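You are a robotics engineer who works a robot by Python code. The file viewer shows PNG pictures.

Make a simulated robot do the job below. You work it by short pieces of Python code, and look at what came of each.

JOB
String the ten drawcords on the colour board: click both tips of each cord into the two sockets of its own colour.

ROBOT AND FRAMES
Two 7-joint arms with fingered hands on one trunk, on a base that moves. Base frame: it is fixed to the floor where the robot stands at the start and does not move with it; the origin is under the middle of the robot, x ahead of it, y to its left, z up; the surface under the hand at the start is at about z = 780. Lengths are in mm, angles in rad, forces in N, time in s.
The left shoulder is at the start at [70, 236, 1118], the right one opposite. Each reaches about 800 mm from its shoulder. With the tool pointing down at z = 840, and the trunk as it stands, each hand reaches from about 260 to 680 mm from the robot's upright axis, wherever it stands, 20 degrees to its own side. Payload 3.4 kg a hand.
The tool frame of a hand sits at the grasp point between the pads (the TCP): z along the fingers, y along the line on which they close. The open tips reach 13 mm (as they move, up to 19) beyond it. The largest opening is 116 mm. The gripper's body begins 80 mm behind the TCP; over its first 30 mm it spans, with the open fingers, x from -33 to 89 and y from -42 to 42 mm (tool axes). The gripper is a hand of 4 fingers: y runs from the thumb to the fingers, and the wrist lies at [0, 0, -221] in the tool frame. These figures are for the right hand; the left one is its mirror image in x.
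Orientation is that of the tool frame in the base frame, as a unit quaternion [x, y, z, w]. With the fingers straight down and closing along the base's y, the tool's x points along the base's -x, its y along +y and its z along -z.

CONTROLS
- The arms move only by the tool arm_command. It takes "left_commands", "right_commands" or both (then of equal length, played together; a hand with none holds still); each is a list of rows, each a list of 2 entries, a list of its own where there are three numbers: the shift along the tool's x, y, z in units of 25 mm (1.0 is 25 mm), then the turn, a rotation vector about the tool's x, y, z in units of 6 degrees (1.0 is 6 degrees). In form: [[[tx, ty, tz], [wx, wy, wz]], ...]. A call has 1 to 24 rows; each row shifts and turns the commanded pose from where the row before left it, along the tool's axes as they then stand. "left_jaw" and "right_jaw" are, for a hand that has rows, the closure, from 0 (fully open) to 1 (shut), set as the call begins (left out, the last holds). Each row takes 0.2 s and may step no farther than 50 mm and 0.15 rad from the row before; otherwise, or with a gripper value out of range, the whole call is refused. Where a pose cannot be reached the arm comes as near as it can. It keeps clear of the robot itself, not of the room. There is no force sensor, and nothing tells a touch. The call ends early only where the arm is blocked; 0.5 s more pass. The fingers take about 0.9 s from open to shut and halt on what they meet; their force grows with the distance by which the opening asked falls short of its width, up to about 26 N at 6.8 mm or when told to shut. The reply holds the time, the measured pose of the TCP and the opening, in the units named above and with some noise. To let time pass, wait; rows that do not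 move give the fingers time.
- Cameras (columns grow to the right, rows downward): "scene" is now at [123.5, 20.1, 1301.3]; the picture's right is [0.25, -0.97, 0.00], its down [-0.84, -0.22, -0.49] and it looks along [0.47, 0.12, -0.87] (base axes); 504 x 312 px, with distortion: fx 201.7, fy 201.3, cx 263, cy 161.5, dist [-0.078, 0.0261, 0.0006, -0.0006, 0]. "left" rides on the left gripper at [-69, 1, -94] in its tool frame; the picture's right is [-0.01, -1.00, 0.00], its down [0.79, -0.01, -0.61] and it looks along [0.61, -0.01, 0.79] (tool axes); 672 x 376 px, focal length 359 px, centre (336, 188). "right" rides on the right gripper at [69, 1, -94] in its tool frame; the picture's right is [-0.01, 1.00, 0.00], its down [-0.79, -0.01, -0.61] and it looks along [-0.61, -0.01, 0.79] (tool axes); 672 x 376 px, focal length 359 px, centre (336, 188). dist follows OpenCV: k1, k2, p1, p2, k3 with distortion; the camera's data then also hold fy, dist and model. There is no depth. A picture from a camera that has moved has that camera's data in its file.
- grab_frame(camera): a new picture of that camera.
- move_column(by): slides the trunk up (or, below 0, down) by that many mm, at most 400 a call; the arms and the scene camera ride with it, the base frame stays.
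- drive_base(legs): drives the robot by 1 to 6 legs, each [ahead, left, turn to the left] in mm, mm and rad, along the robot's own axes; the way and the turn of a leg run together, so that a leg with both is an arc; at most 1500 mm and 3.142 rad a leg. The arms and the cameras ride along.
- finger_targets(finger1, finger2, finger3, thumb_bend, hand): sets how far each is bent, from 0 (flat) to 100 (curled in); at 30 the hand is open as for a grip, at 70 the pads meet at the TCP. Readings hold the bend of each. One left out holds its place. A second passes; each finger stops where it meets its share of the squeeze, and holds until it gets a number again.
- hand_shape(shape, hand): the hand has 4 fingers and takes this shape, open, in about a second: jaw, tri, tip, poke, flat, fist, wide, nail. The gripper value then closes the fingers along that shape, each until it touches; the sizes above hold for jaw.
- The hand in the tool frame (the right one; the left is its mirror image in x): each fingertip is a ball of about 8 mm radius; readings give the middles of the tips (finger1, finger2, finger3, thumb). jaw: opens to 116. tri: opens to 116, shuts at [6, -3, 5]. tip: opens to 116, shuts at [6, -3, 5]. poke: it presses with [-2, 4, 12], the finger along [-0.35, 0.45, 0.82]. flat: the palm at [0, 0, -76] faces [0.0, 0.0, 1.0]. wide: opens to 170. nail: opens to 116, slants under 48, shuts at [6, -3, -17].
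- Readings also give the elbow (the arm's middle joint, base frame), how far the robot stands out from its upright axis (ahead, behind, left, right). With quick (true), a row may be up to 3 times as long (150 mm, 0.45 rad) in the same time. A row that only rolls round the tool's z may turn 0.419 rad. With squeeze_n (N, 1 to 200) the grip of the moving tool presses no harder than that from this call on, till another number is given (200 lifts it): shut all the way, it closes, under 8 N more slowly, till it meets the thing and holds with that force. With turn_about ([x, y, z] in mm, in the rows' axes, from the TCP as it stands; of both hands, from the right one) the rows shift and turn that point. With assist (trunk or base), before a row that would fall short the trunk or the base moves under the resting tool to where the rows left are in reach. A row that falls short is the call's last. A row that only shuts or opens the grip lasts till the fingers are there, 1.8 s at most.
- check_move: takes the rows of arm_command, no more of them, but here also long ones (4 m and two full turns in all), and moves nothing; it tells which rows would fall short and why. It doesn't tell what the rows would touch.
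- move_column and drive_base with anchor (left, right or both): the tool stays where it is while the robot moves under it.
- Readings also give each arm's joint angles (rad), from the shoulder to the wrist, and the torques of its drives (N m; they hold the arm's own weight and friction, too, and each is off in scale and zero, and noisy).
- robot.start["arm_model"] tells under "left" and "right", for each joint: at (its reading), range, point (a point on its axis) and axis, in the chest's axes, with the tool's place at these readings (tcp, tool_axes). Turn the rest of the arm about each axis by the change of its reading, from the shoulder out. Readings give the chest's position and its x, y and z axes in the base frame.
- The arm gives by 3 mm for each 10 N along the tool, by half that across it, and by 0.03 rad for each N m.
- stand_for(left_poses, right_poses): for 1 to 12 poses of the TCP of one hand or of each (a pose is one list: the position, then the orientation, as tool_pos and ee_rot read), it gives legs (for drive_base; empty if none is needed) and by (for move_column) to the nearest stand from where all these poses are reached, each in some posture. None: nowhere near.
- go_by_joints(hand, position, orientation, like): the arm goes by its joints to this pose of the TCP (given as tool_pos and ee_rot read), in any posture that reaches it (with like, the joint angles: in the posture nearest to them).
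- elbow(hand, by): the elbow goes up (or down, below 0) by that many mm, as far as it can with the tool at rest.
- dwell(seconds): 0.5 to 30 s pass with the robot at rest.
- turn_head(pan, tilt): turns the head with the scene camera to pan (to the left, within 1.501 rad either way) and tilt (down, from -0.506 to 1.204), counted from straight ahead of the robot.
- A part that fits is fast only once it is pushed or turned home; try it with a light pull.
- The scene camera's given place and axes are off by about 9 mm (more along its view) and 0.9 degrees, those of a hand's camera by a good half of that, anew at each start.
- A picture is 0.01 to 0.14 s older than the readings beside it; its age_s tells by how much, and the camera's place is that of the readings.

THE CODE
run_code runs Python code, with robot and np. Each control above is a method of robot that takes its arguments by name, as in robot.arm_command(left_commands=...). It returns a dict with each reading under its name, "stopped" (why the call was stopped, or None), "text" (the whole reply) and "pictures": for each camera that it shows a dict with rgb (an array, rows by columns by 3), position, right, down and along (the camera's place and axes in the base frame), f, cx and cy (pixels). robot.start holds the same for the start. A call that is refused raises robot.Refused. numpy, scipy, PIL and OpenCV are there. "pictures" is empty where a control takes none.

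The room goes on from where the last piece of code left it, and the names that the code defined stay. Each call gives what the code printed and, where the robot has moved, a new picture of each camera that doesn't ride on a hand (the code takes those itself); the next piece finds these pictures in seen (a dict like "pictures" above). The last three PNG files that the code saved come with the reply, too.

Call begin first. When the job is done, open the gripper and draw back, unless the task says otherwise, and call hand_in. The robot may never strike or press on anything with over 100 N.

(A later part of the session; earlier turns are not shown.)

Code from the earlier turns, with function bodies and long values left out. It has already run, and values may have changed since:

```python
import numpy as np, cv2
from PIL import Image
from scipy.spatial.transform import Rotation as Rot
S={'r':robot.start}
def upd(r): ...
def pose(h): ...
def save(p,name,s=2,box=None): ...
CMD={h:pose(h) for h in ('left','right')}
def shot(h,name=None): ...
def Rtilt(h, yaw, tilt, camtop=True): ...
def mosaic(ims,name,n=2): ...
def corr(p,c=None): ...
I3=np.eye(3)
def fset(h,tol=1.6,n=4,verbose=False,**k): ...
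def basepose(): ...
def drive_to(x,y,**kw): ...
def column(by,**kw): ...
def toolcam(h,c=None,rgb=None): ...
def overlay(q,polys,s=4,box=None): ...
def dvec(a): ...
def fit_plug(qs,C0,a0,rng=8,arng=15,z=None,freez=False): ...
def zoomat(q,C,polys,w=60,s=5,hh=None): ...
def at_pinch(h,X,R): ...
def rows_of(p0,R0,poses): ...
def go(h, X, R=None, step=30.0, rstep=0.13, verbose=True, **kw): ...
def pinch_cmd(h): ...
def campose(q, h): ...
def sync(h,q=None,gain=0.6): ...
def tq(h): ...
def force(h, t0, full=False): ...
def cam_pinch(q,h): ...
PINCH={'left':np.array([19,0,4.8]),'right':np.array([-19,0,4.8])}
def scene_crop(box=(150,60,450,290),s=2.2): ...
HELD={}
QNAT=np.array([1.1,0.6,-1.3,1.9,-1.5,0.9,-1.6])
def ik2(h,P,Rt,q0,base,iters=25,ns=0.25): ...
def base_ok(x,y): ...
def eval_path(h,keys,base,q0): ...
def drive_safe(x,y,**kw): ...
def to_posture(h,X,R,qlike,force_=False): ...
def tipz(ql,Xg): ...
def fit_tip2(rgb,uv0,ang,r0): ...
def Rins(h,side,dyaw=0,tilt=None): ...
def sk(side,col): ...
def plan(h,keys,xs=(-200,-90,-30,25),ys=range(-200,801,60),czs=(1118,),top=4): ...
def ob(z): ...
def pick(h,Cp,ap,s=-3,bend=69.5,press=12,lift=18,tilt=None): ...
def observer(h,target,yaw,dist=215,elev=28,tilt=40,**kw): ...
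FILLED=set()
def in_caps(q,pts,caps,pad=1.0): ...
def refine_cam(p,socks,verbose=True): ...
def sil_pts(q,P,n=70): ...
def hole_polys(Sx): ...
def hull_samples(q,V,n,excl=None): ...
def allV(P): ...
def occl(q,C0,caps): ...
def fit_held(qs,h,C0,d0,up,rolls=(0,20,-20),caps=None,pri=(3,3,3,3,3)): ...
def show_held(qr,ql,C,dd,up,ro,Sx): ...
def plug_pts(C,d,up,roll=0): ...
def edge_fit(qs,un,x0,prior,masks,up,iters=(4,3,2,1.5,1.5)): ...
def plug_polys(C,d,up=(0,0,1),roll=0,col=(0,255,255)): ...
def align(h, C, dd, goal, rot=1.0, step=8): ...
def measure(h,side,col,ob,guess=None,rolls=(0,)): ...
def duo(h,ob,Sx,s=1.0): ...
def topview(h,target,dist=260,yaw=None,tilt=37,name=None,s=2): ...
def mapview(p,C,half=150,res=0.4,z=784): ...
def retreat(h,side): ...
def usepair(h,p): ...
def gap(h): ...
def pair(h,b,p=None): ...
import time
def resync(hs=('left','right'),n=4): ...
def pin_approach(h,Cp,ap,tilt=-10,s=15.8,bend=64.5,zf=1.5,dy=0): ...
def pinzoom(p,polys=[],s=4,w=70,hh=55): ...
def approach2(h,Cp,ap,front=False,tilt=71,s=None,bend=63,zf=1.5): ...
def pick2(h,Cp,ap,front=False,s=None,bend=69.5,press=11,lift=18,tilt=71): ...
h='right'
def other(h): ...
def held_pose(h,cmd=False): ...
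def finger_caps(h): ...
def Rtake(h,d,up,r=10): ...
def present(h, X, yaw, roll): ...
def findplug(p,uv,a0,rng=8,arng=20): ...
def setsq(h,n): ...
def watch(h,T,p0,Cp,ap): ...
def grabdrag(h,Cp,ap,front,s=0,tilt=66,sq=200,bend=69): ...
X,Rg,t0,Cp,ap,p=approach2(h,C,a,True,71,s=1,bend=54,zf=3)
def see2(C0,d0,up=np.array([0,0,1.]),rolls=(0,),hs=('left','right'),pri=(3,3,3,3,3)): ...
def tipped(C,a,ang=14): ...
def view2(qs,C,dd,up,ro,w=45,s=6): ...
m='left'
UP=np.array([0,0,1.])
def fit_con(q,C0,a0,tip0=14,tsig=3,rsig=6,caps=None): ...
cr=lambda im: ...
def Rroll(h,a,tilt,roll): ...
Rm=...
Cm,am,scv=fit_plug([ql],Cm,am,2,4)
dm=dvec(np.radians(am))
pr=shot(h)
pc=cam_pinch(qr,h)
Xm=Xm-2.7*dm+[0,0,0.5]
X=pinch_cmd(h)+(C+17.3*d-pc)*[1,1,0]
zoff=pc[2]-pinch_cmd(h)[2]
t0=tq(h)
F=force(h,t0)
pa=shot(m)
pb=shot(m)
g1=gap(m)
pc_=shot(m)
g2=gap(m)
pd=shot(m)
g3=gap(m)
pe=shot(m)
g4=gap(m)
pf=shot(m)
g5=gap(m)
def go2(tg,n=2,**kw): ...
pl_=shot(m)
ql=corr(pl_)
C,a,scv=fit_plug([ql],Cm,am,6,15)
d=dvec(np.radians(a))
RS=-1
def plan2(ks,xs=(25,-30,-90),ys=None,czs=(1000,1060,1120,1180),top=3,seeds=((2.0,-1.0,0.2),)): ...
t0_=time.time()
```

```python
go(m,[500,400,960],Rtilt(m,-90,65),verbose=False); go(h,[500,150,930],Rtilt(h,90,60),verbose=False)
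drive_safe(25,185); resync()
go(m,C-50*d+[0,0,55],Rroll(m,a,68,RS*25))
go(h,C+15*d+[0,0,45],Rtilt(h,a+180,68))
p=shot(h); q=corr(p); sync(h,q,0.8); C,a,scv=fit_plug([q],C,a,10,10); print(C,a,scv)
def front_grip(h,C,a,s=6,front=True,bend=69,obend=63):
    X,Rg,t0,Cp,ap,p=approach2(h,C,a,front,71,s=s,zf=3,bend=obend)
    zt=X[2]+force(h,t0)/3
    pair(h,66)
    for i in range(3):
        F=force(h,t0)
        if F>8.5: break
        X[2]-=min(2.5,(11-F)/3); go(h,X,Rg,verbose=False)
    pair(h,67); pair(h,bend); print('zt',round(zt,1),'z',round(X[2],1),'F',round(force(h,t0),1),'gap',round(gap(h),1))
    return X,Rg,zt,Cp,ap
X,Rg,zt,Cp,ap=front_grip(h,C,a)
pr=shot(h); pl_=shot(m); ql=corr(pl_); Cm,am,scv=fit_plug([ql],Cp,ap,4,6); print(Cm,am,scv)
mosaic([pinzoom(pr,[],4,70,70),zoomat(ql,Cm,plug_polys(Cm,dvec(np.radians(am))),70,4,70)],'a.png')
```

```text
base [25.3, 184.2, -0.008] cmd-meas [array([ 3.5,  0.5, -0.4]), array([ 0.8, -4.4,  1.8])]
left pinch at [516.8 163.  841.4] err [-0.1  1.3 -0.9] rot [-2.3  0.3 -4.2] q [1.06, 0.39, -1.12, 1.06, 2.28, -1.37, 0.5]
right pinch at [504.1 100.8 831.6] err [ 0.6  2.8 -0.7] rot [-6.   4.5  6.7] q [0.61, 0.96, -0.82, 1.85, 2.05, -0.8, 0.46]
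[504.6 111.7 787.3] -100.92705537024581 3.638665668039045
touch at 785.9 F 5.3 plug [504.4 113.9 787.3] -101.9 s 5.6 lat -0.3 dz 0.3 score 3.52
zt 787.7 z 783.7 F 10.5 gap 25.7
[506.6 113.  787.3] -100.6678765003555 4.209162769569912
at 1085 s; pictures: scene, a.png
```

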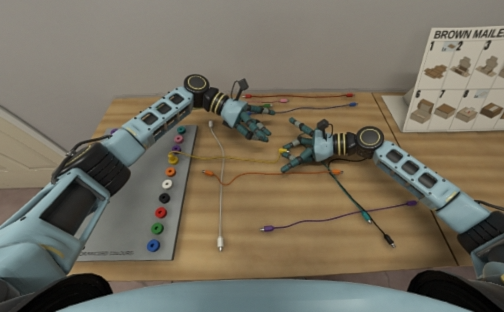

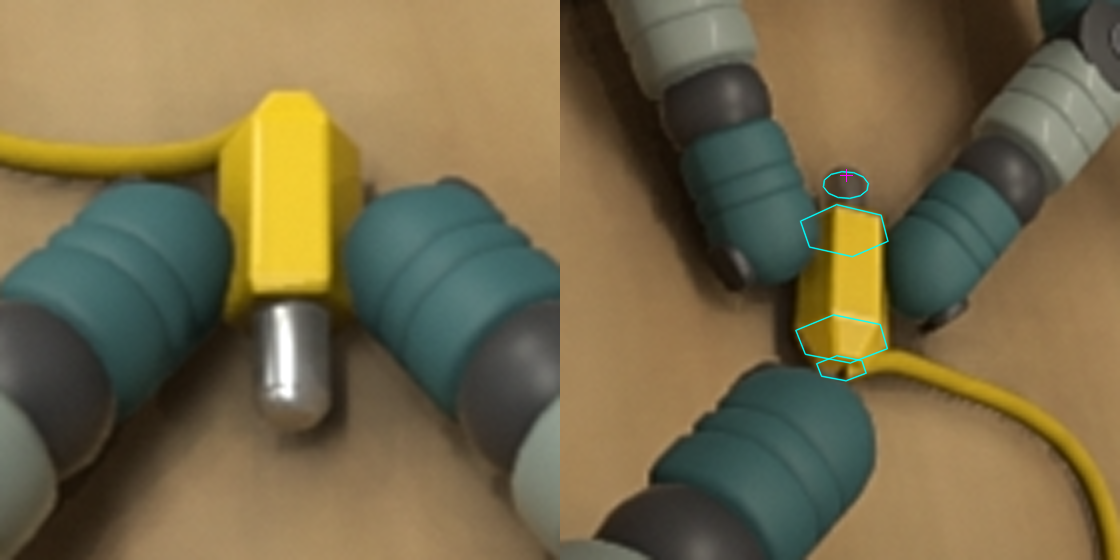

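```python
LIFT=17
def main_ready(m,Cm,am,rs,tilt=68,s=-6.5,lift=LIFT,roll=25):
    dm=dvec(np.radians(am)); Rm=Rroll(m,am,tilt,rs*roll); T=Cm+s*dm+[0,0,lift]
    go(m,T-14*dm+[0,0,4],Rm,step=20,verbose=False); pair(m,62)
    p=shot(m); q=corr(p); C2,a2,scv=fit_plug([q],Cm,am,2,4); pc=cam_pinch(q,m)
    dm=dvec(np.radians(a2)); Rm=Rroll(m,a2,tilt,rs*roll)
    Xm=pinch_cmd(m)+(C2+s*dm+[0,0,lift-0.8]-pc); print('main sees',C2,round(a2,1),round(scv,2),'cmd-pc',pinch_cmd(m)-pc,'gap',round(gap(m),1))
    return Xm,Rm,C2,a2,p
Xm,Rm,Cm,am,pa=main_ready(m,Cm,am,RS)
d=dvec(np.radians(ap)); Xh=np.r_[X[:2],zt+LIFT+0.5]; Rh=Rot.from_rotvec(d*np.radians(-RS*15)).as_matrix()@Rg
go2({h:(np.r_[X[:2],zt+7],Rg)},1)
go2({h:(Xh,Rh),m:(Xm,Rm)},3)
pb=shot(m); pair(m,71); pc_=shot(m); g1=gap(m)
pair(h,61); go(h,Xh+d*30+[0,0,15],verbose=False); pd=shot(m); g2=gap(m)
upd(robot.dwell(seconds=4)); pe=shot(m); g3=gap(m); pf=shot(h)
print(g1,g2,g3)
mosaic([pinzoom(x,[],3,70,80) for x in (pa,pb,pc_,pd,pe,pf)],'a.png',3)
```

```text
main sees [505.8 113.5 787.3] -101.8 3.87 cmd-pc [-1.  -1.6  0.5] gap 39.6
23.5 24.4 24.4
at 1097 s; pictures: scene, a.png
```

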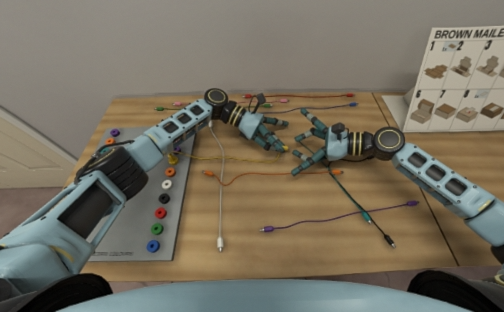

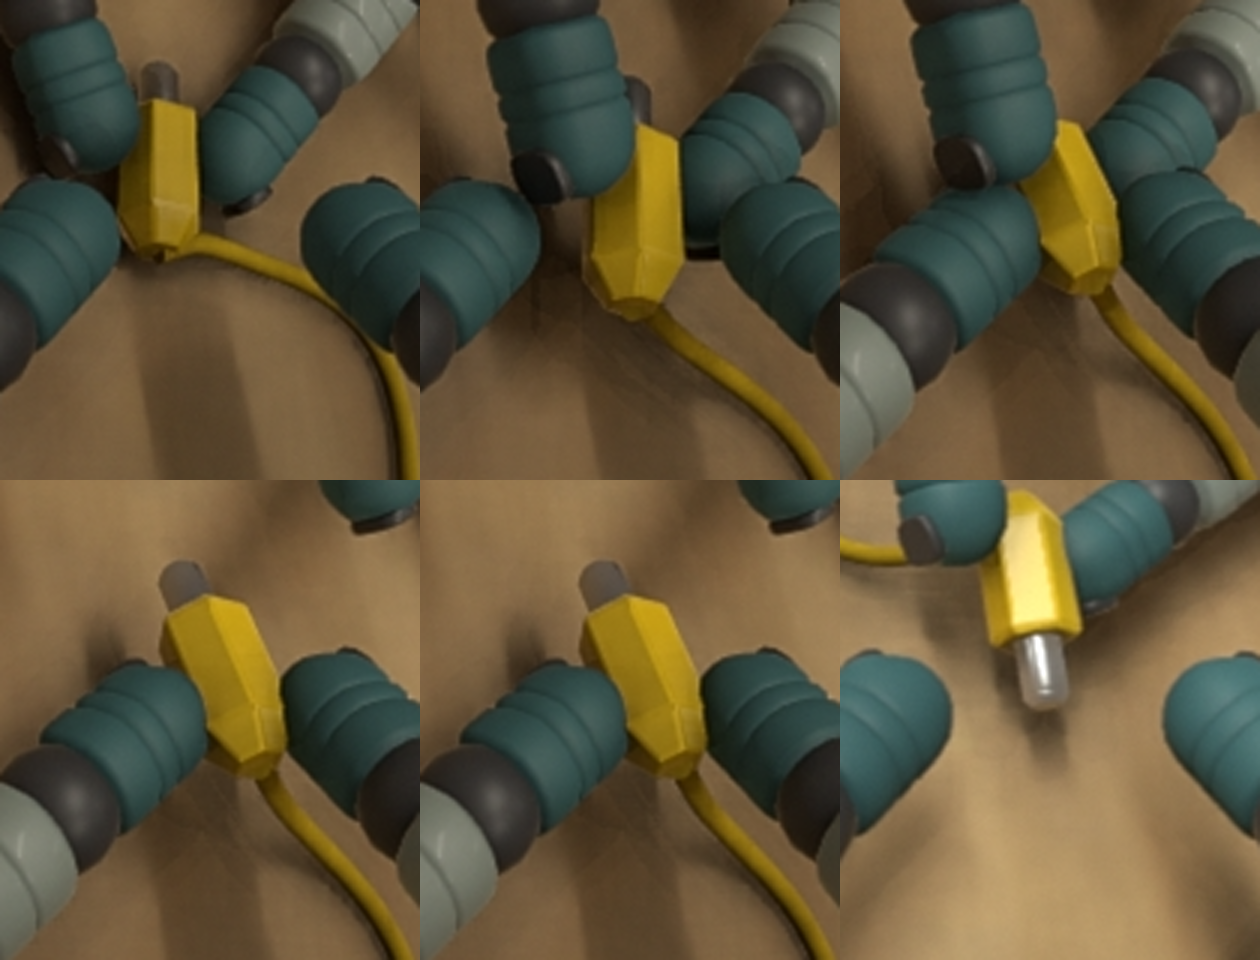

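```python
go(m,[505,122,806],Rroll(m,-110,68,-5),verbose=False); go(m,[505,122,793],verbose=False); pair(m,60); go(m,[505,150,840],verbose=False)
go(h,[505,100,835],Rtilt(h,90,68),verbose=False)
p=shot(h); q=corr(p); sync(h,q,0.8); C,a,scv=fit_plug([q],np.array([505,115,787.3]),-90,10,20); print(C,a,scv)
Image.fromarray(overlay(q,plug_polys(C,dvec(np.radians(a))),2)).save('a.png')
for rs in (-1,1):
    d=dvec(np.radians(-90)); b=(np.array(S['r']['chest position']),I3)
    print(rs,eval_path('left',[(C+[0,0,48],Rroll('left',-90,72,rs*45))],b,np.array(S['r']['left_joint angles'])),eval_path('right',[(C+[0,0,48],Rot.from_rotvec(d*np.radians(-rs*38)).as_matrix()@Rtilt(h,90,71))],b,np.array(S['r']['right_joint angles'])))
```

```text
[498.  119.  787.3] -93.29483718565218 3.6337872580361994
-1 (np.float64(0.2979139178277114), array([ 0.9,  0.4, -1.1,  1.2,  2.3, -1.1,  0.9])) (np.float64(0.19401158040267547), array([ 0.4,  0.9, -0.7,  1.9,  2.1, -0.7, -0.4]))
1 (np.float64(0.07210421129368229), array([ 0.7,  0.7, -1.1,  1.9,  1.8, -0.4, -0.2])) (np.float64(0.31311136769236325), array([ 0.8,  0.7, -0.9,  1.3,  2.3, -1.3,  0.7]))
at 1102 s; pictures: scene, a.png
```

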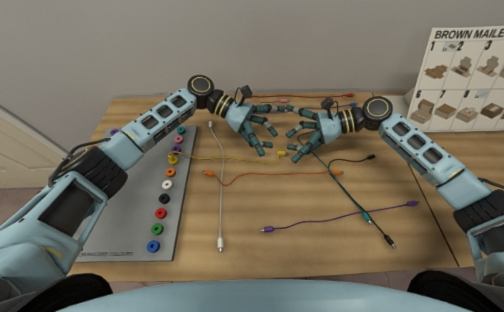

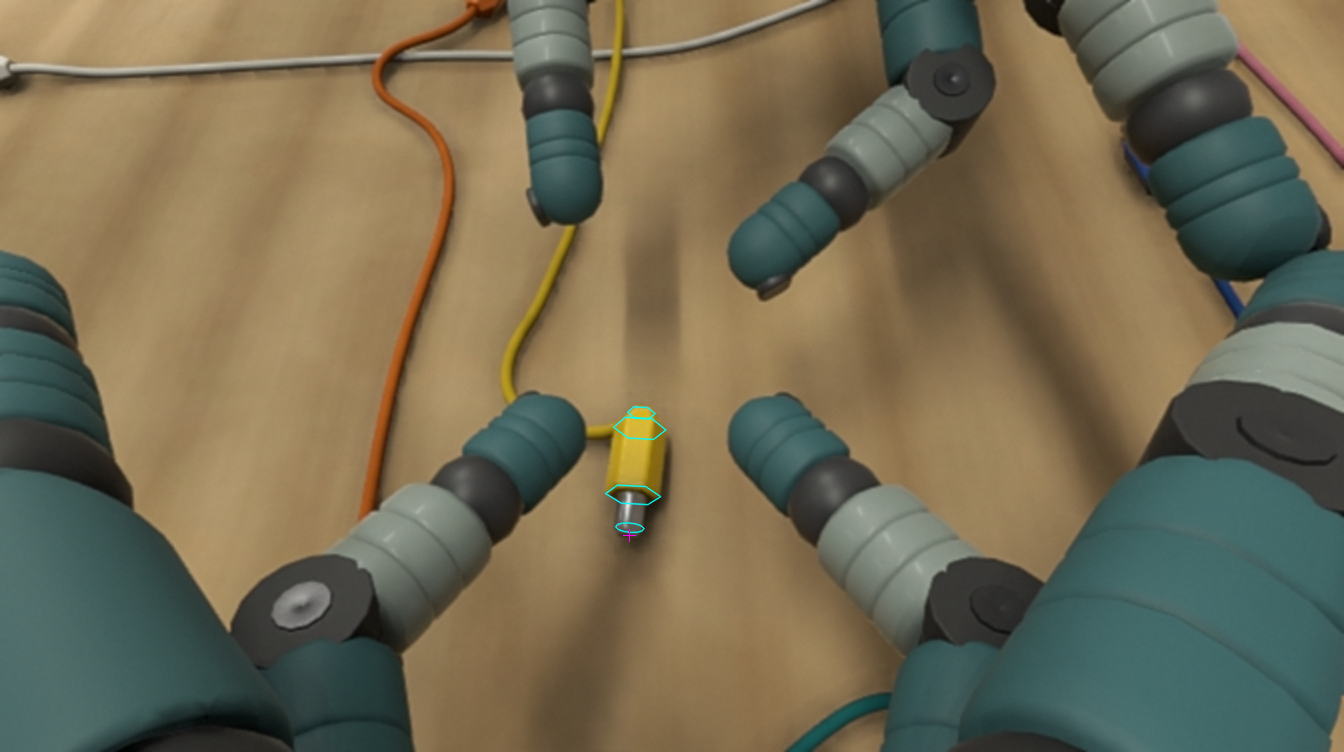

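```python
def play(paths,**kw):
    # paths: hand -> list of (pinch, R), all of one length
    cm={}; fin={}
    for k,L in paths.items():
        ps=[(np.array(X,float)-R@PINCH[k],R) for X,R in L]; cm[k+'_commands']=rows_of(*CMD[k],ps); fin[k]=ps[-1]
    r=upd(robot.arm_command(**cm,**kw))
    if r.get('stopped'):
        print(r['text'])
        for k in paths: CMD[k]=pose(k)
        raise RuntimeError('stopped')
    CMD.update(fin); return r
def rollR(a,deg): return Rot.from_rotvec(dvec(np.radians(a))*np.radians(deg)).as_matrix()
def handover(h,m,C,a,rs,lift=56,mroll=50,hroll=36,mt=72,sm=-5.5,sh=3.5,obend=63):
    d=dvec(np.radians(a))
    go(m,C-60*d+[0,0,lift+25],Rroll(m,a,mt,rs*mroll),verbose=False); pair(m,61)
    X,Rg,zt,Cp,ap=front_grip(h,C,a,sh,obend=obend); pr=shot(h)
    if gap(h)>29 or gap(h)<22: print('bad gap'); return [pinzoom(pr,[],3,70,80)]
    d=dvec(np.radians(ap)); Rm=Rroll(m,ap,mt,rs*mroll)
    go(m,Cp+(sm-20)*d+[0,0,lift+20],Rm,step=20,verbose=False); go(m,Cp+(sm-20)*d+[0,0,lift],Rm,step=20,verbose=False); pair(m,62)
    # the two pinch points as read, averaged over a few readings
    ph=[];pm=[]
    for i in range(4):
        upd(robot.dwell(seconds=0.5)); ph.append(pose(h)[0]+pose(h)[1]@PINCH[h]); pm.append(pose(m)[0]+pose(m)[1]@PINCH[m])
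    ph=np.mean(ph,0); pm=np.mean(pm,0); pa=shot(m)
    q=corr(pr); Cq,aq,scv=fit_plug([q],Cp,ap,3,5); sh_=(cam_pinch(q,h)-Cq)@d
    Xh=np.r_[X[:2],zt+lift]; Rh=rollR(ap,-rs*hroll)@Rg
    Xm=pinch_cmd(m)-pm+ph+[0,0,lift]+(sm-sh_)*d-1.8*rollR(ap,-rs*hroll)@UP
    print('s helper',round(sh_,1),'ph',ph,'cmd-read m',pinch_cmd(m)-pm,'h',np.r_[X[:2],zt]-ph)
    W=pinch_cmd(m); fh=[.14,.4,.66,.9,1]; fr=[.12,.34,.56,.78,1]; fm=[0,0,0,.4,1]
    play({h:[(np.r_[X[:2],zt+lift*f],rollR(ap,-rs*hroll*g)@Rg) for f,g in zip(fh,fr)],m:[(W+(Xm-W)*f,Rm) for f in fm]})
    pb=shot(m); pb2=shot(h); pair(m,71); pc_=shot(m); g1=gap(m)
    pair(h,60); go(h,Xh+d*35,verbose=False); pd=shot(m); g2=gap(m); pe=shot(h)
    print('gaps',round(g1,1),round(g2,1))
    u=rollR(ap,rs*mroll)@UP; HELD[m]=dict(Ct=PINCH[m]+Rm.T@(-sm*d),dt=Rm.T@d,ut=Rm.T@u,ro=30)
    return [pinzoom(x,[],3,70,80) for x in (pr,pb2,pb,pc_,pd,pe)]
ims=handover(h,m,C,a,-1); mosaic(ims,'a.png',3)
```

```text
touch at 786.8 F 4.5 plug [498.3 118.3 787.3] -95.2 s 2.8 lat 0.3 dz 0.8 score 3.63
zt 788.3 z 784.5 F 11.5 gap 24.5
s helper 3.7 ph [498.4 115.  787.6] cmd-read m [-0.4 -0.4  0.8] h [-0.3  0.9  0.7]
gaps 22.6 24.9
at 1129 s; pictures: scene, a.png
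```

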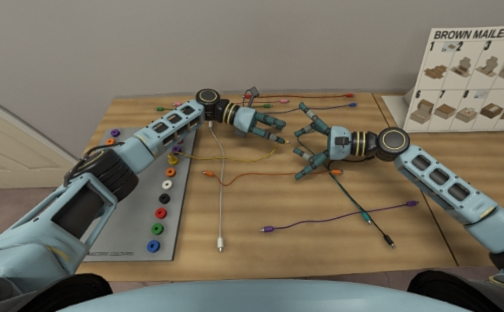

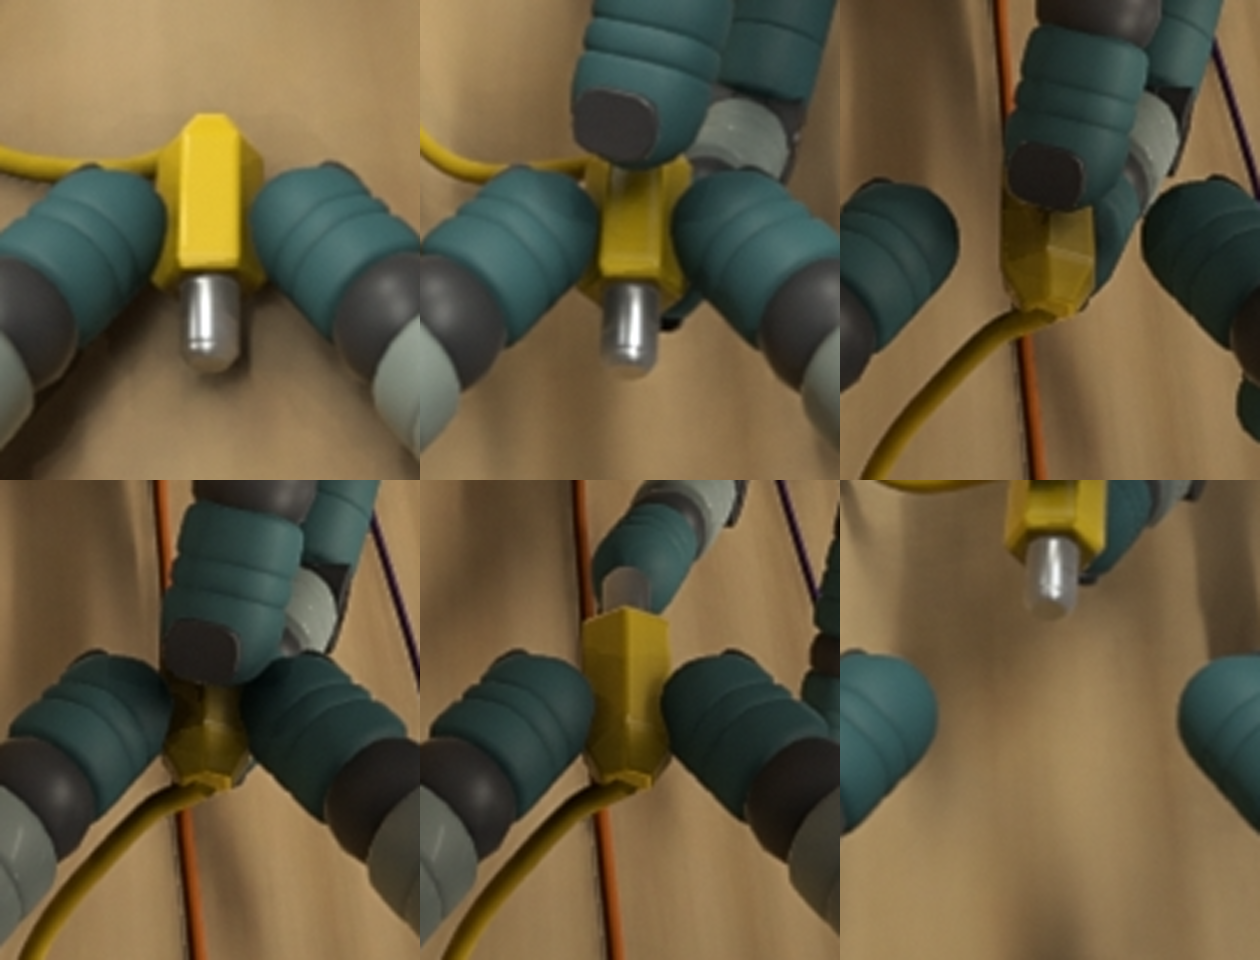

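```python
def fit_inhand(m,hs=None):
    C0,d0,u0=held_pose(m); p=shot(m); q=corr(p); tp,tR=campose(q,m); H=HELD[m]
    C0,d0,u0=tp+tR@H['Ct'],tR@H['dt'],tR@H['ut']
    C,dd,ro,scv=fit_held([q],m,C0,d0,u0,(30,),pri=(1.5,1.5,1.5,2,2))
    Ct=tR.T@(C-tp); dt=tR.T@dd; v=PINCH[m]-Ct; s=v@dt
    print('in hand: s',round(s,1),'off',v-s*dt,'rel tilt',round(np.degrees(np.arctan2(abs(dt[0]),dt[2])),1),'yaw',round(np.degrees(np.arcsin(dt[1])),1),'roll',round(ro),round(scv,2))
    H.update(Ct=Ct,dt=dt,ro=ro); return zoomat(q,C,plug_polys(C,dd,u0,ro),50,5,60)
Image.fromarray(fit_inhand(m)).save('a.png')
def obs_key(h,target,yaw,dist=215,elev=28,tilt=40):
    R=Rtilt(h,yaw,tilt,False); f=dvec(np.radians(yaw))
    cam=np.array(target,float)-f*dist+[0,0,dist*np.tan(np.radians(elev))]
    P=cam-R@toolcam(h)['position']; return (P+R@PINCH[h],R)
Sx=sk('L','yellow')
for yaw in (55,75,100,120):
    print('yaw',yaw); pl=plan2({'left':[(Sx+[0,0,15],Rins('left','L',tilt=72))],'right':[obs_key('right',Sx+[0,0,10],yaw)]},xs=(25,-90),ys=(300,360,420,500,600),czs=(1120,1230,1330),top=2,seeds=((2.0,-1.0,-2.2),(2.0,-1.0,2.2)))
```

```text
in hand: s -7.0 off [-3.6 -0.7 -1.4] rel tilt 20.7 yaw -0.9 roll 31 3.52
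yaw 55
  0.73 base(-90,600) cz 1330 {'left': [1.0, 0.5, -1.7, 1.4, 1.3, -0.8, -2.2], 'right': [0.7, 0.8, -1.5, 2.0, 0.4, -0.7, -1.0]}
  0.68 base(-90,500) cz 1330 {'left': [0.9, 0.8, -1.6, 1.4, 1.4, -0.8, -2.5], 'right': [0.7, 0.5, -1.6, 1.9, 0.3, -0.8, -0.9]}
yaw 75
  0.87 base(-90,600) cz 1330 {'left': [1.0, 0.5, -1.7, 1.4, 1.3, -0.8, -2.2], 'right': [0.9, 0.8, -1.6, 1.8, 1.3, -0.5, -2.0]}
  0.85 base(-90,500) cz 1230 {'left': [1.1, 0.9, -1.6, 1.7, 1.4, -1.0, -2.3], 'right': [1.1, 0.6, -1.6, 1.9, 1.1, -0.7, -1.5]}
yaw 100
  0.78 base(-90,500) cz 1120 {'left': [1.2, 1.0, -1.4, 1.9, 1.5, -1.2, -2.3], 'right': [1.3, 0.5, -1.3, 1.6, 1.8, -1.1, -2.3]}
  0.69 base(25,420) cz 1330 {'left': [0.8, 1.2, -1.7, 1.8, 1.3, -0.7, -2.5], 'right': [1.0, 0.3, -1.7, 1.5, 1.4, -0.7, -2.2]}
yaw 120
  0.50 base(25,420) cz 1230 {'left': [0.9, 1.4, -1.6, 2.1, 1.3, -0.9, -2.4], 'right': [1.1, 0.2, -1.5, 1.4, 1.7, -1.1, -2.6]}
  0.38 base(25,360) cz 1120 {'left': [1.0, 1.7, -1.4, 2.3, 1.7, -1.1, -2.7], 'right': [1.3, -0.0, -1.4, 1.3, 1.8, -1.2, -2.5]}
at 1129 s; pictures: a.png
```

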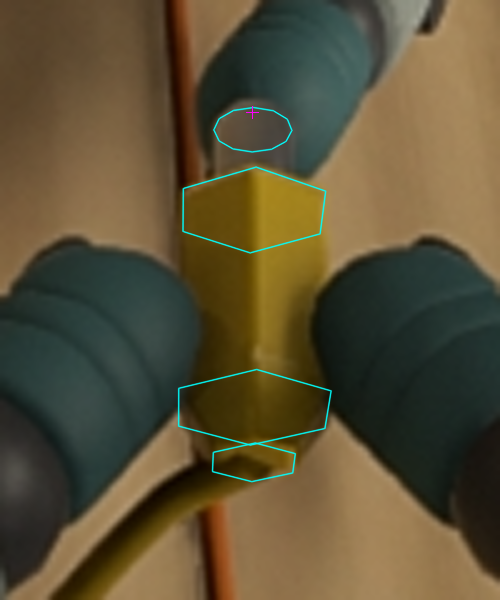

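```python
go(h,[480,-10,950],Rtilt(h,90,35),verbose=False)
go(m,[505,190,900],Rtilt(m,-90,55),verbose=False); go(m,[520,270,950],Rtilt(m,-90,10)); print(gap(m))
column(150); drive_to(-90,345); resync()
A=sk('R','yellow')
go(m,[A[0],A[1],1125],Rtilt(m,-90,8)); im1=scene_crop((120,20,420,290),2)
go(m,[A[0],A[1],1125],Rtilt(m,0,8),verbose=False); go(m,[A[0]-30,A[1],1115],Rtilt(m,90,8)); print(gap(m))
p=shot(m); mosaic([im1,scene_crop((120,20,420,290),2)],'a.png'); save(p,'b.png',1.3)
```

```text
left pinch at [521.4 271.1 949.5] err [ 1.3  1.1 -0.4] rot [-2.4 -1.8 -4.1] q [1.66, 0.54, -1.39, 1.56, 1.73, -1.64, 1.05]
24.9
chest [27.9, 183.0, 1224.1] [array([-1. , -0.2,  0.9]), array([0.3, 2.1, 1. ])]
base [-94.4, 340.4, 0.003] cmd-meas [array([-3. , -2.3,  1.7]), array([-2.1,  0.7,  0.7])]
left pinch at [ 465.9  434.1 1126.3] err [-0.3  1.1  1.3] rot [-1.9 -3.1 -4. ] q [1.74, 0.33, -1.42, 1.13, 1.73, -1.72, 0.83]
left pinch at [ 436.   434.  1116.2] err [-0.2  1.   1.2] rot [-0.9  2.5  4.4] q [1.81, 0.35, -1.55, 1.28, 1.67, -1.84, -2.22]
24.9
at 1154 s; pictures: scene, a.png, b.png
```

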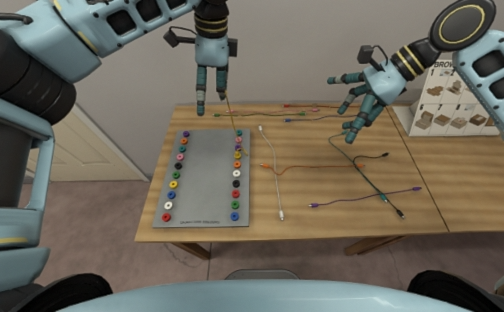

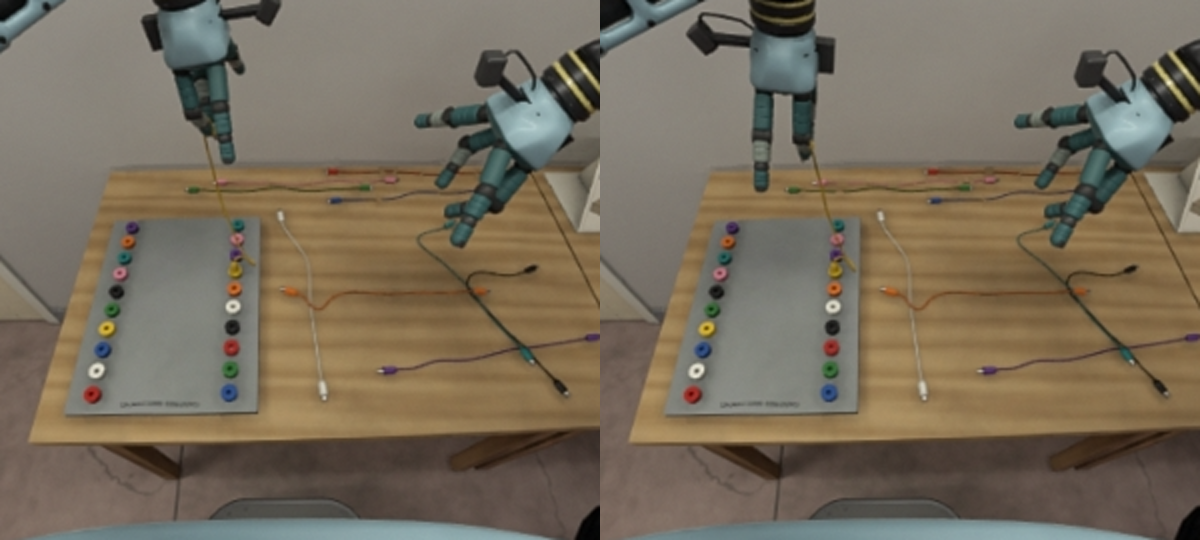

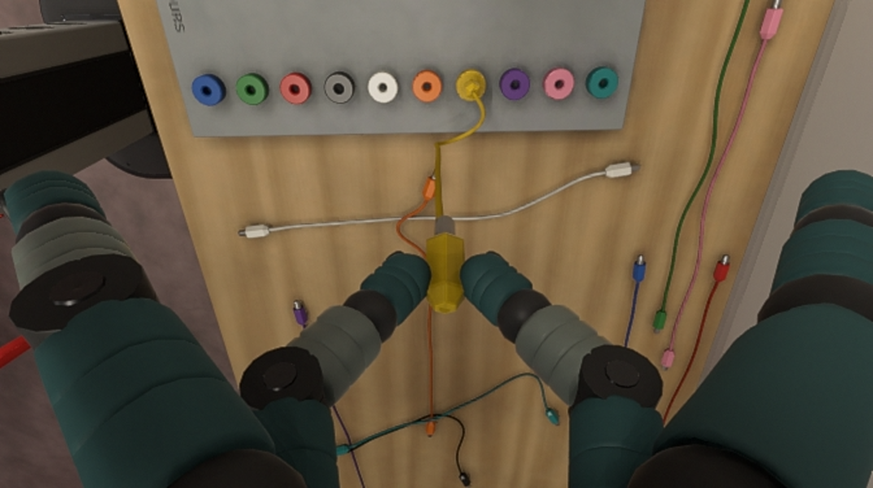

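```python
go(m,[410,400,1100],verbose=False); drive_to(-92,500); resync()
Sx=sk('L','yellow'); Ri=Rins(m,'L',tilt=70)
go(m,Sx+[10,0,190],Ri,verbose=False); go(m,Sx+[0,0,50],Ri)
fset(h,finger2=15,finger3=15,n=2)
Xo,Ro=obs_key(h,Sx+[0,0,10],75)
go(h,Xo+[20,-100,80],Rtilt(h,75,25),verbose=False); go(h,Xo+[0,-100,80],Ro); go(h,Xo,Ro)
C,dd,ro,up,qs=measure(m,'L','yellow',h)
Image.fromarray(show_held(qs[0],qs[1],C,dd,up,ro,Sx)).save('a.png'); mosaic([qs[0]['rgb'][::-1,::-1],qs[1]['rgb'][::-1,::-1]],'b.png')
```

```text
base [-90.4, 499.8, -0.002] cmd-meas [array([ 2.9,  1.4, -0.8]), array([0.6, 0.7, 0.6])]
left pinch at [345.8 650.9 854.4] err [ 0.9  0.1 -1. ] rot [-6.4  2.9 -2.1] q [1.17, 1.0, -1.61, 1.82, 1.52, -1.0, -2.37]
right pinch at [327.3 472.2 990.2] err [-0.9  2.  -0.7] rot [-2.   2.1 -0.2] q [1.05, 0.99, -1.26, 2.19, 1.39, -0.93, -1.76]
right pinch at [328.5 570.7 909.8] err [ 0.3  0.5 -1.1] rot [-3.2  3.5  0.2] q [0.95, 0.61, -1.4, 1.94, 1.04, -0.87, -1.59]
C-pinch [-0.4 -2.1 -5.3] dir [ 0.8 -4.7] roll 35 tip-hole [ 1.5 -2.6 22.6] 3.59 gap 24.9
at 1175 s; pictures: scene, a.png, b.png
```

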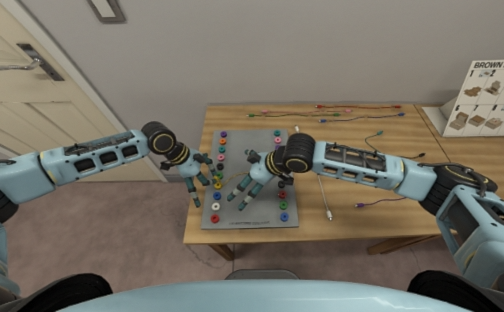

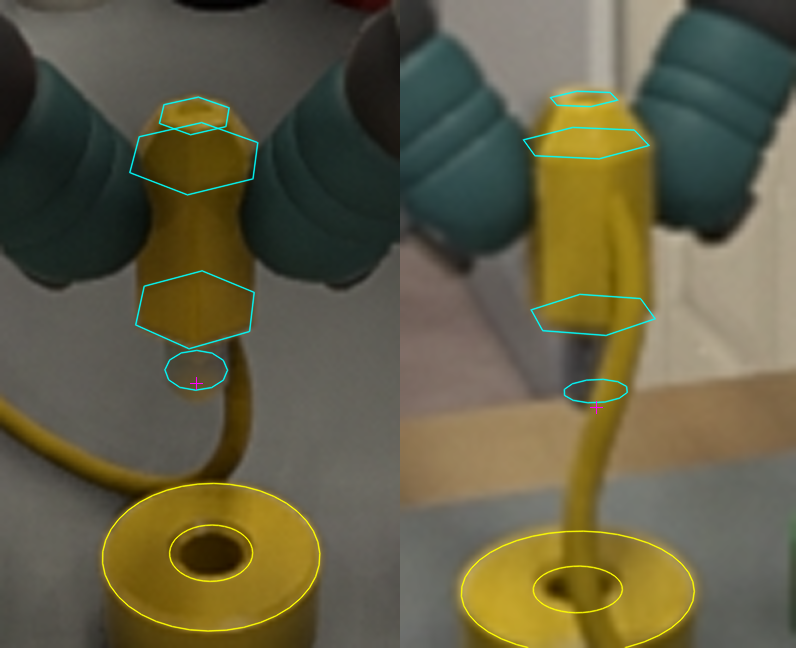

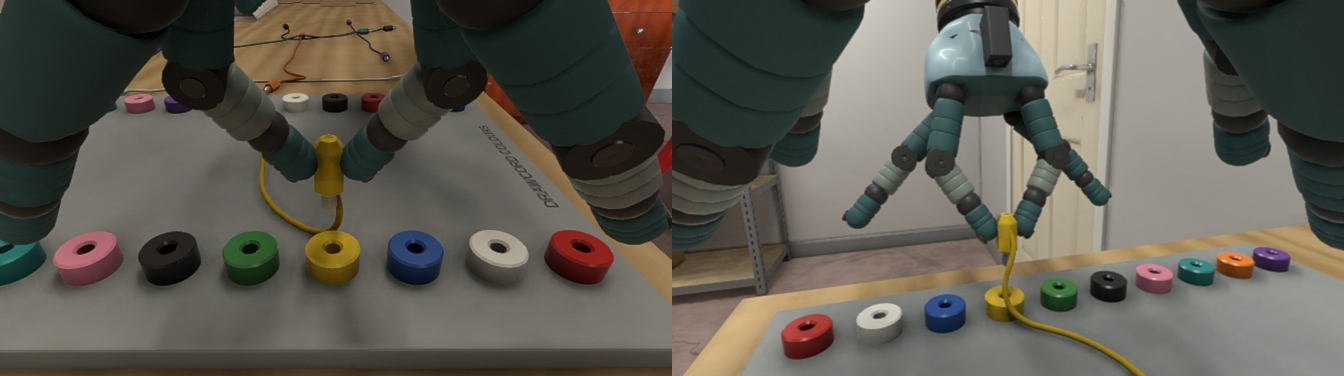

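```python
align(m,C,dd,Sx+[0,0,9],rot=0.6)
C,dd,ro,up,qs=measure(m,'L','yellow',h); i1=show_held(qs[0],qs[1],C,dd,up,ro,Sx)
align(m,C,dd,Sx+[0,0,2],rot=0.5)
C,dd,ro,up,qs=measure(m,'L','yellow',h); i2=show_held(qs[0],qs[1],C,dd,up,ro,Sx)
mosaic([i1,i2],'a.png')
```

```text
C-pinch [-0.5 -1.6 -5.4] dir [0.  0.4] roll 35 tip-hole [0.6 0.7 8.3] 3.47 gap 24.9
C-pinch [-0.5 -1.5 -5.4] dir [ 0.2 -0.4] roll 35 tip-hole [-0.9 -0.2  2.7] 3.18 gap 24.9
at 1176 s; pictures: scene, a.png
```

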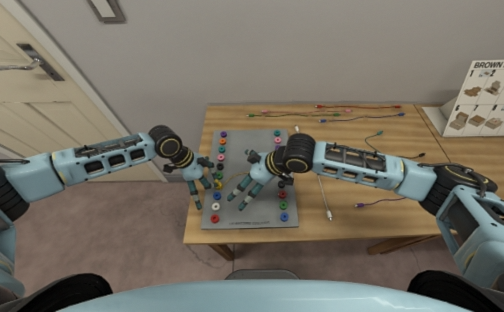

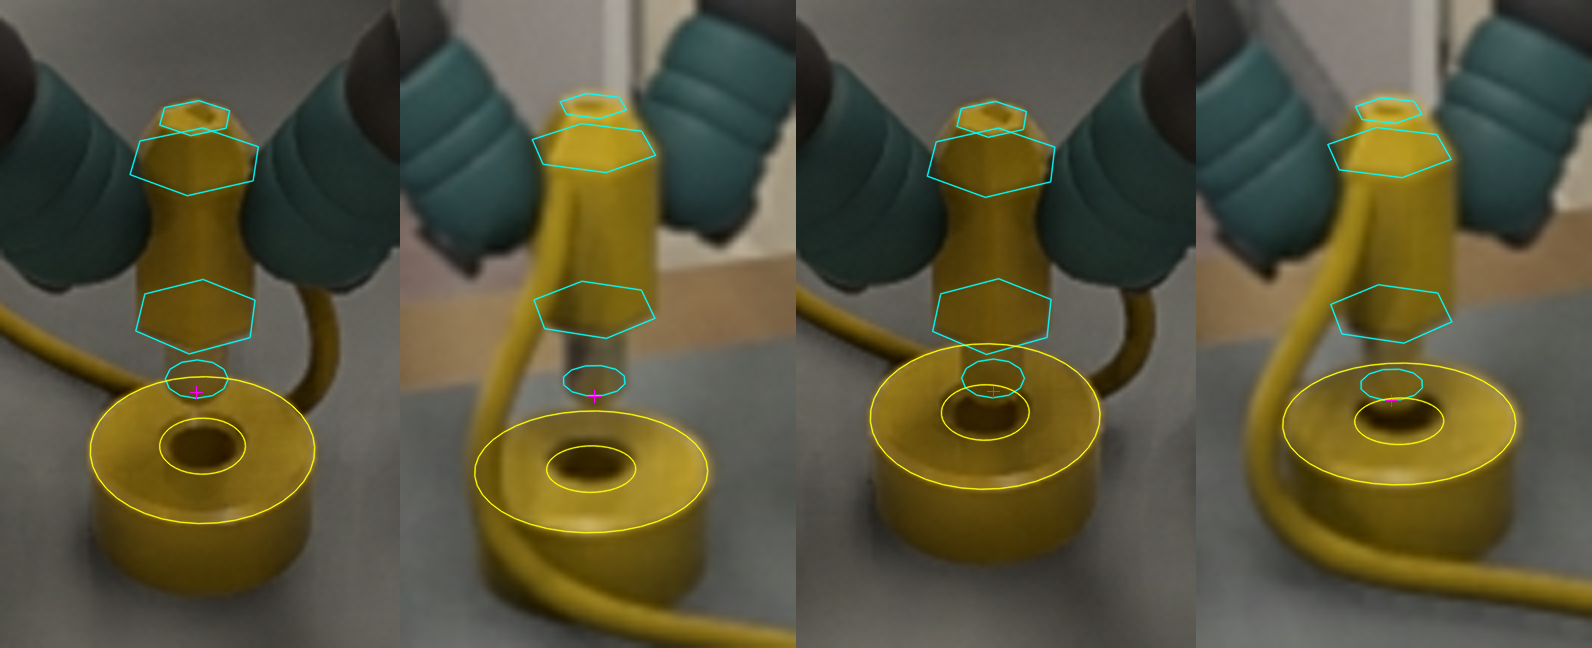

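```python
def push(m,ob,Sx,C,dd,steps=(6,9,12,15,17,19),Fmax=15):
    e=C+19.7*dd-Sx; X0=pinch_cmd(m)-np.r_[e[:2]*0.8,0]; go(m,X0,verbose=False); t0=tq(m); log=[]; ims=[]
    for s in steps:
        go(m,X0-[0,0,s+e[2]-1.5],verbose=False,chk=False); F=force(m,t0,True); log.append((s,np.round(F,1).tolist()))
        if F[2]>Fmax: break
    print(log,'gap',round(gap(m),1)); return X0-[0,0,e[2]-1.5],t0,s
X0,t0,s_=push(m,h,Sx,C,dd)
i1=duo(m,h,Sx); mosaic([cv2.resize(i1,None,fx=2,fy=2,interpolation=cv2.INTER_CUBIC)],'a.png',1)
```

```text
[(6, [-0.9, 0.8, 4.9]), (9, [-0.6, 1.2, 6.9]), (12, [-1.4, 1.6, 9.9]), (15, [-1.5, 1.7, 10.6]), (17, [-1.6, 1.4, 12.7]), (19, [-1.8, 2.0, 12.9])] gap 23.2
at 1180 s; pictures: scene, a.png
```

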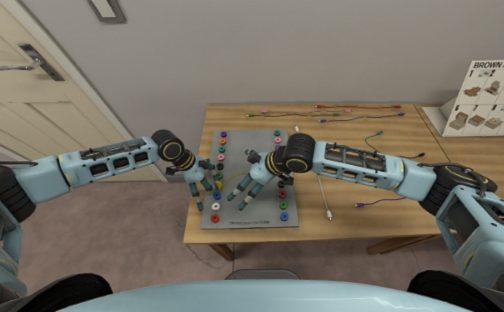

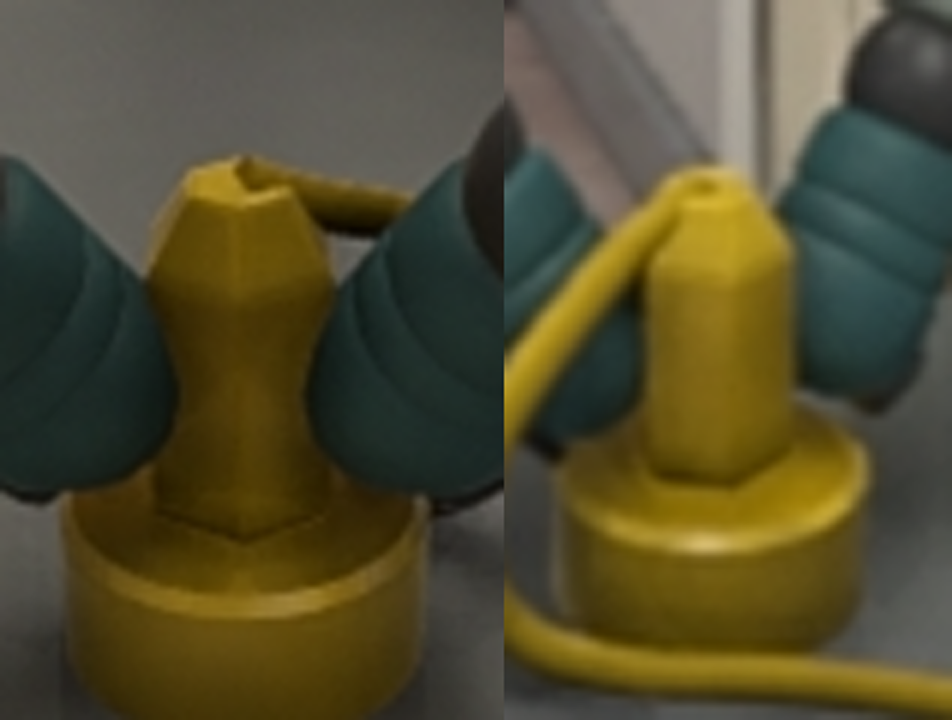

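```python
def pulltest(m,ob,Sx,t0,Fp=-5.5):
    X=pinch_cmd(m); log=[]
    for i in range(6):
        X=X+[0,0,3 if i==0 else 1.5]; go(m,X,verbose=False,chk=False); F=force(m,t0); log.append(round(F,1))
        if F<Fp: break
    im=duo(m,ob,Sx); print('pull',log)
    go(m,X+[0,0,F/3.5],verbose=False); return im,F
im,F=pulltest(m,h,Sx,t0)
pair(m,63); i2=duo(m,h,Sx); retreat(m,'L'); i3=zoomat(corr(shot(h)),Sx+[0,0,10],[],28,4,45)[::-1,::-1]
mosaic([np.hstack([im,i2,i3])],'a.png',1); FILLED.add(('L',3))
```

```text
pull [4.5, 3.0, 0.6, -2.1, -4.7, -4.9]
at 1188 s; pictures: scene, a.png
```

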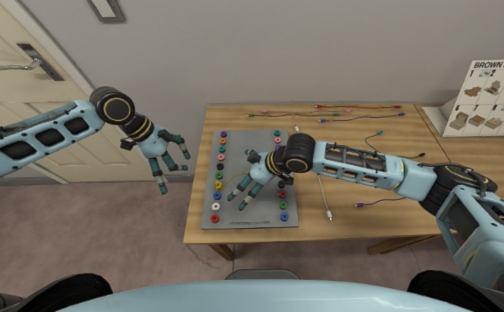

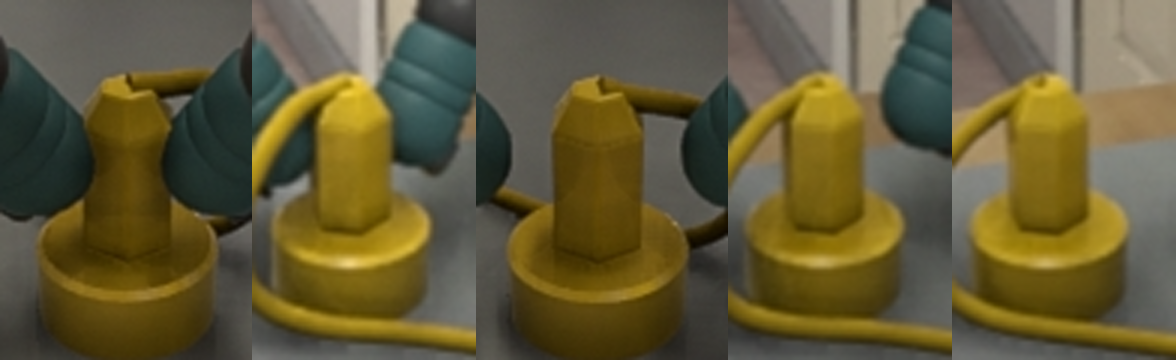

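```python
def home(k,z=1010,ahead=450,out=210,tilt=35):
    b=basepose(); sg=1 if k=='left' else -1
    X=pinch_cmd(k)
    if X[2]<z-60: go(k,[X[0],X[1],z-40],verbose=False)
    go(k,[b[0]+ahead,b[1]+sg*out,z],Rtilt(k,-sg*90,tilt),verbose=False)
home('right'); home('left')
pb_=topview('left',[410,545,800],330,-90,37); 
home('left')
pair('right',20); pair('left',20)
drive_safe(25,120); column(-100); resync()
p1=topview('right',[440,-60,785],340,90,37); p2=topview('left',[450,250,785],340,-90,37)
mosaic([mapview(p2,[470,250],240,0.7),mapview(p1,[470,-60],240,0.7)],'a.png'); save(pb_,'b.png',1.5); print(S['r']['left_joint angles'],S['r']['right_joint angles'])
```

```text
base [-89.5, 120.2, 0.001] cmd-meas [array([-1.9,  3.6, -1.9]), array([-0.2,  3.1,  2.2])]
base [27.6, 120.6, -0.001] cmd-meas [array([ 3. , -0.3, -1.7]), array([ 4.8, -0.1,  0.1])]
chest [28.2, 119.8, 1128.2] [array([ 1.2, -1.6, -2. ]), array([ 2.3, -0.9,  0.1])]
[1.553, 1.265, -1.379, 1.983, 2.121, -1.306, 0.696] [1.087, 1.375, -0.873, 1.974, 2.108, -1.438, 0.6]
at 1214 s; pictures: scene, a.png, b.png
```

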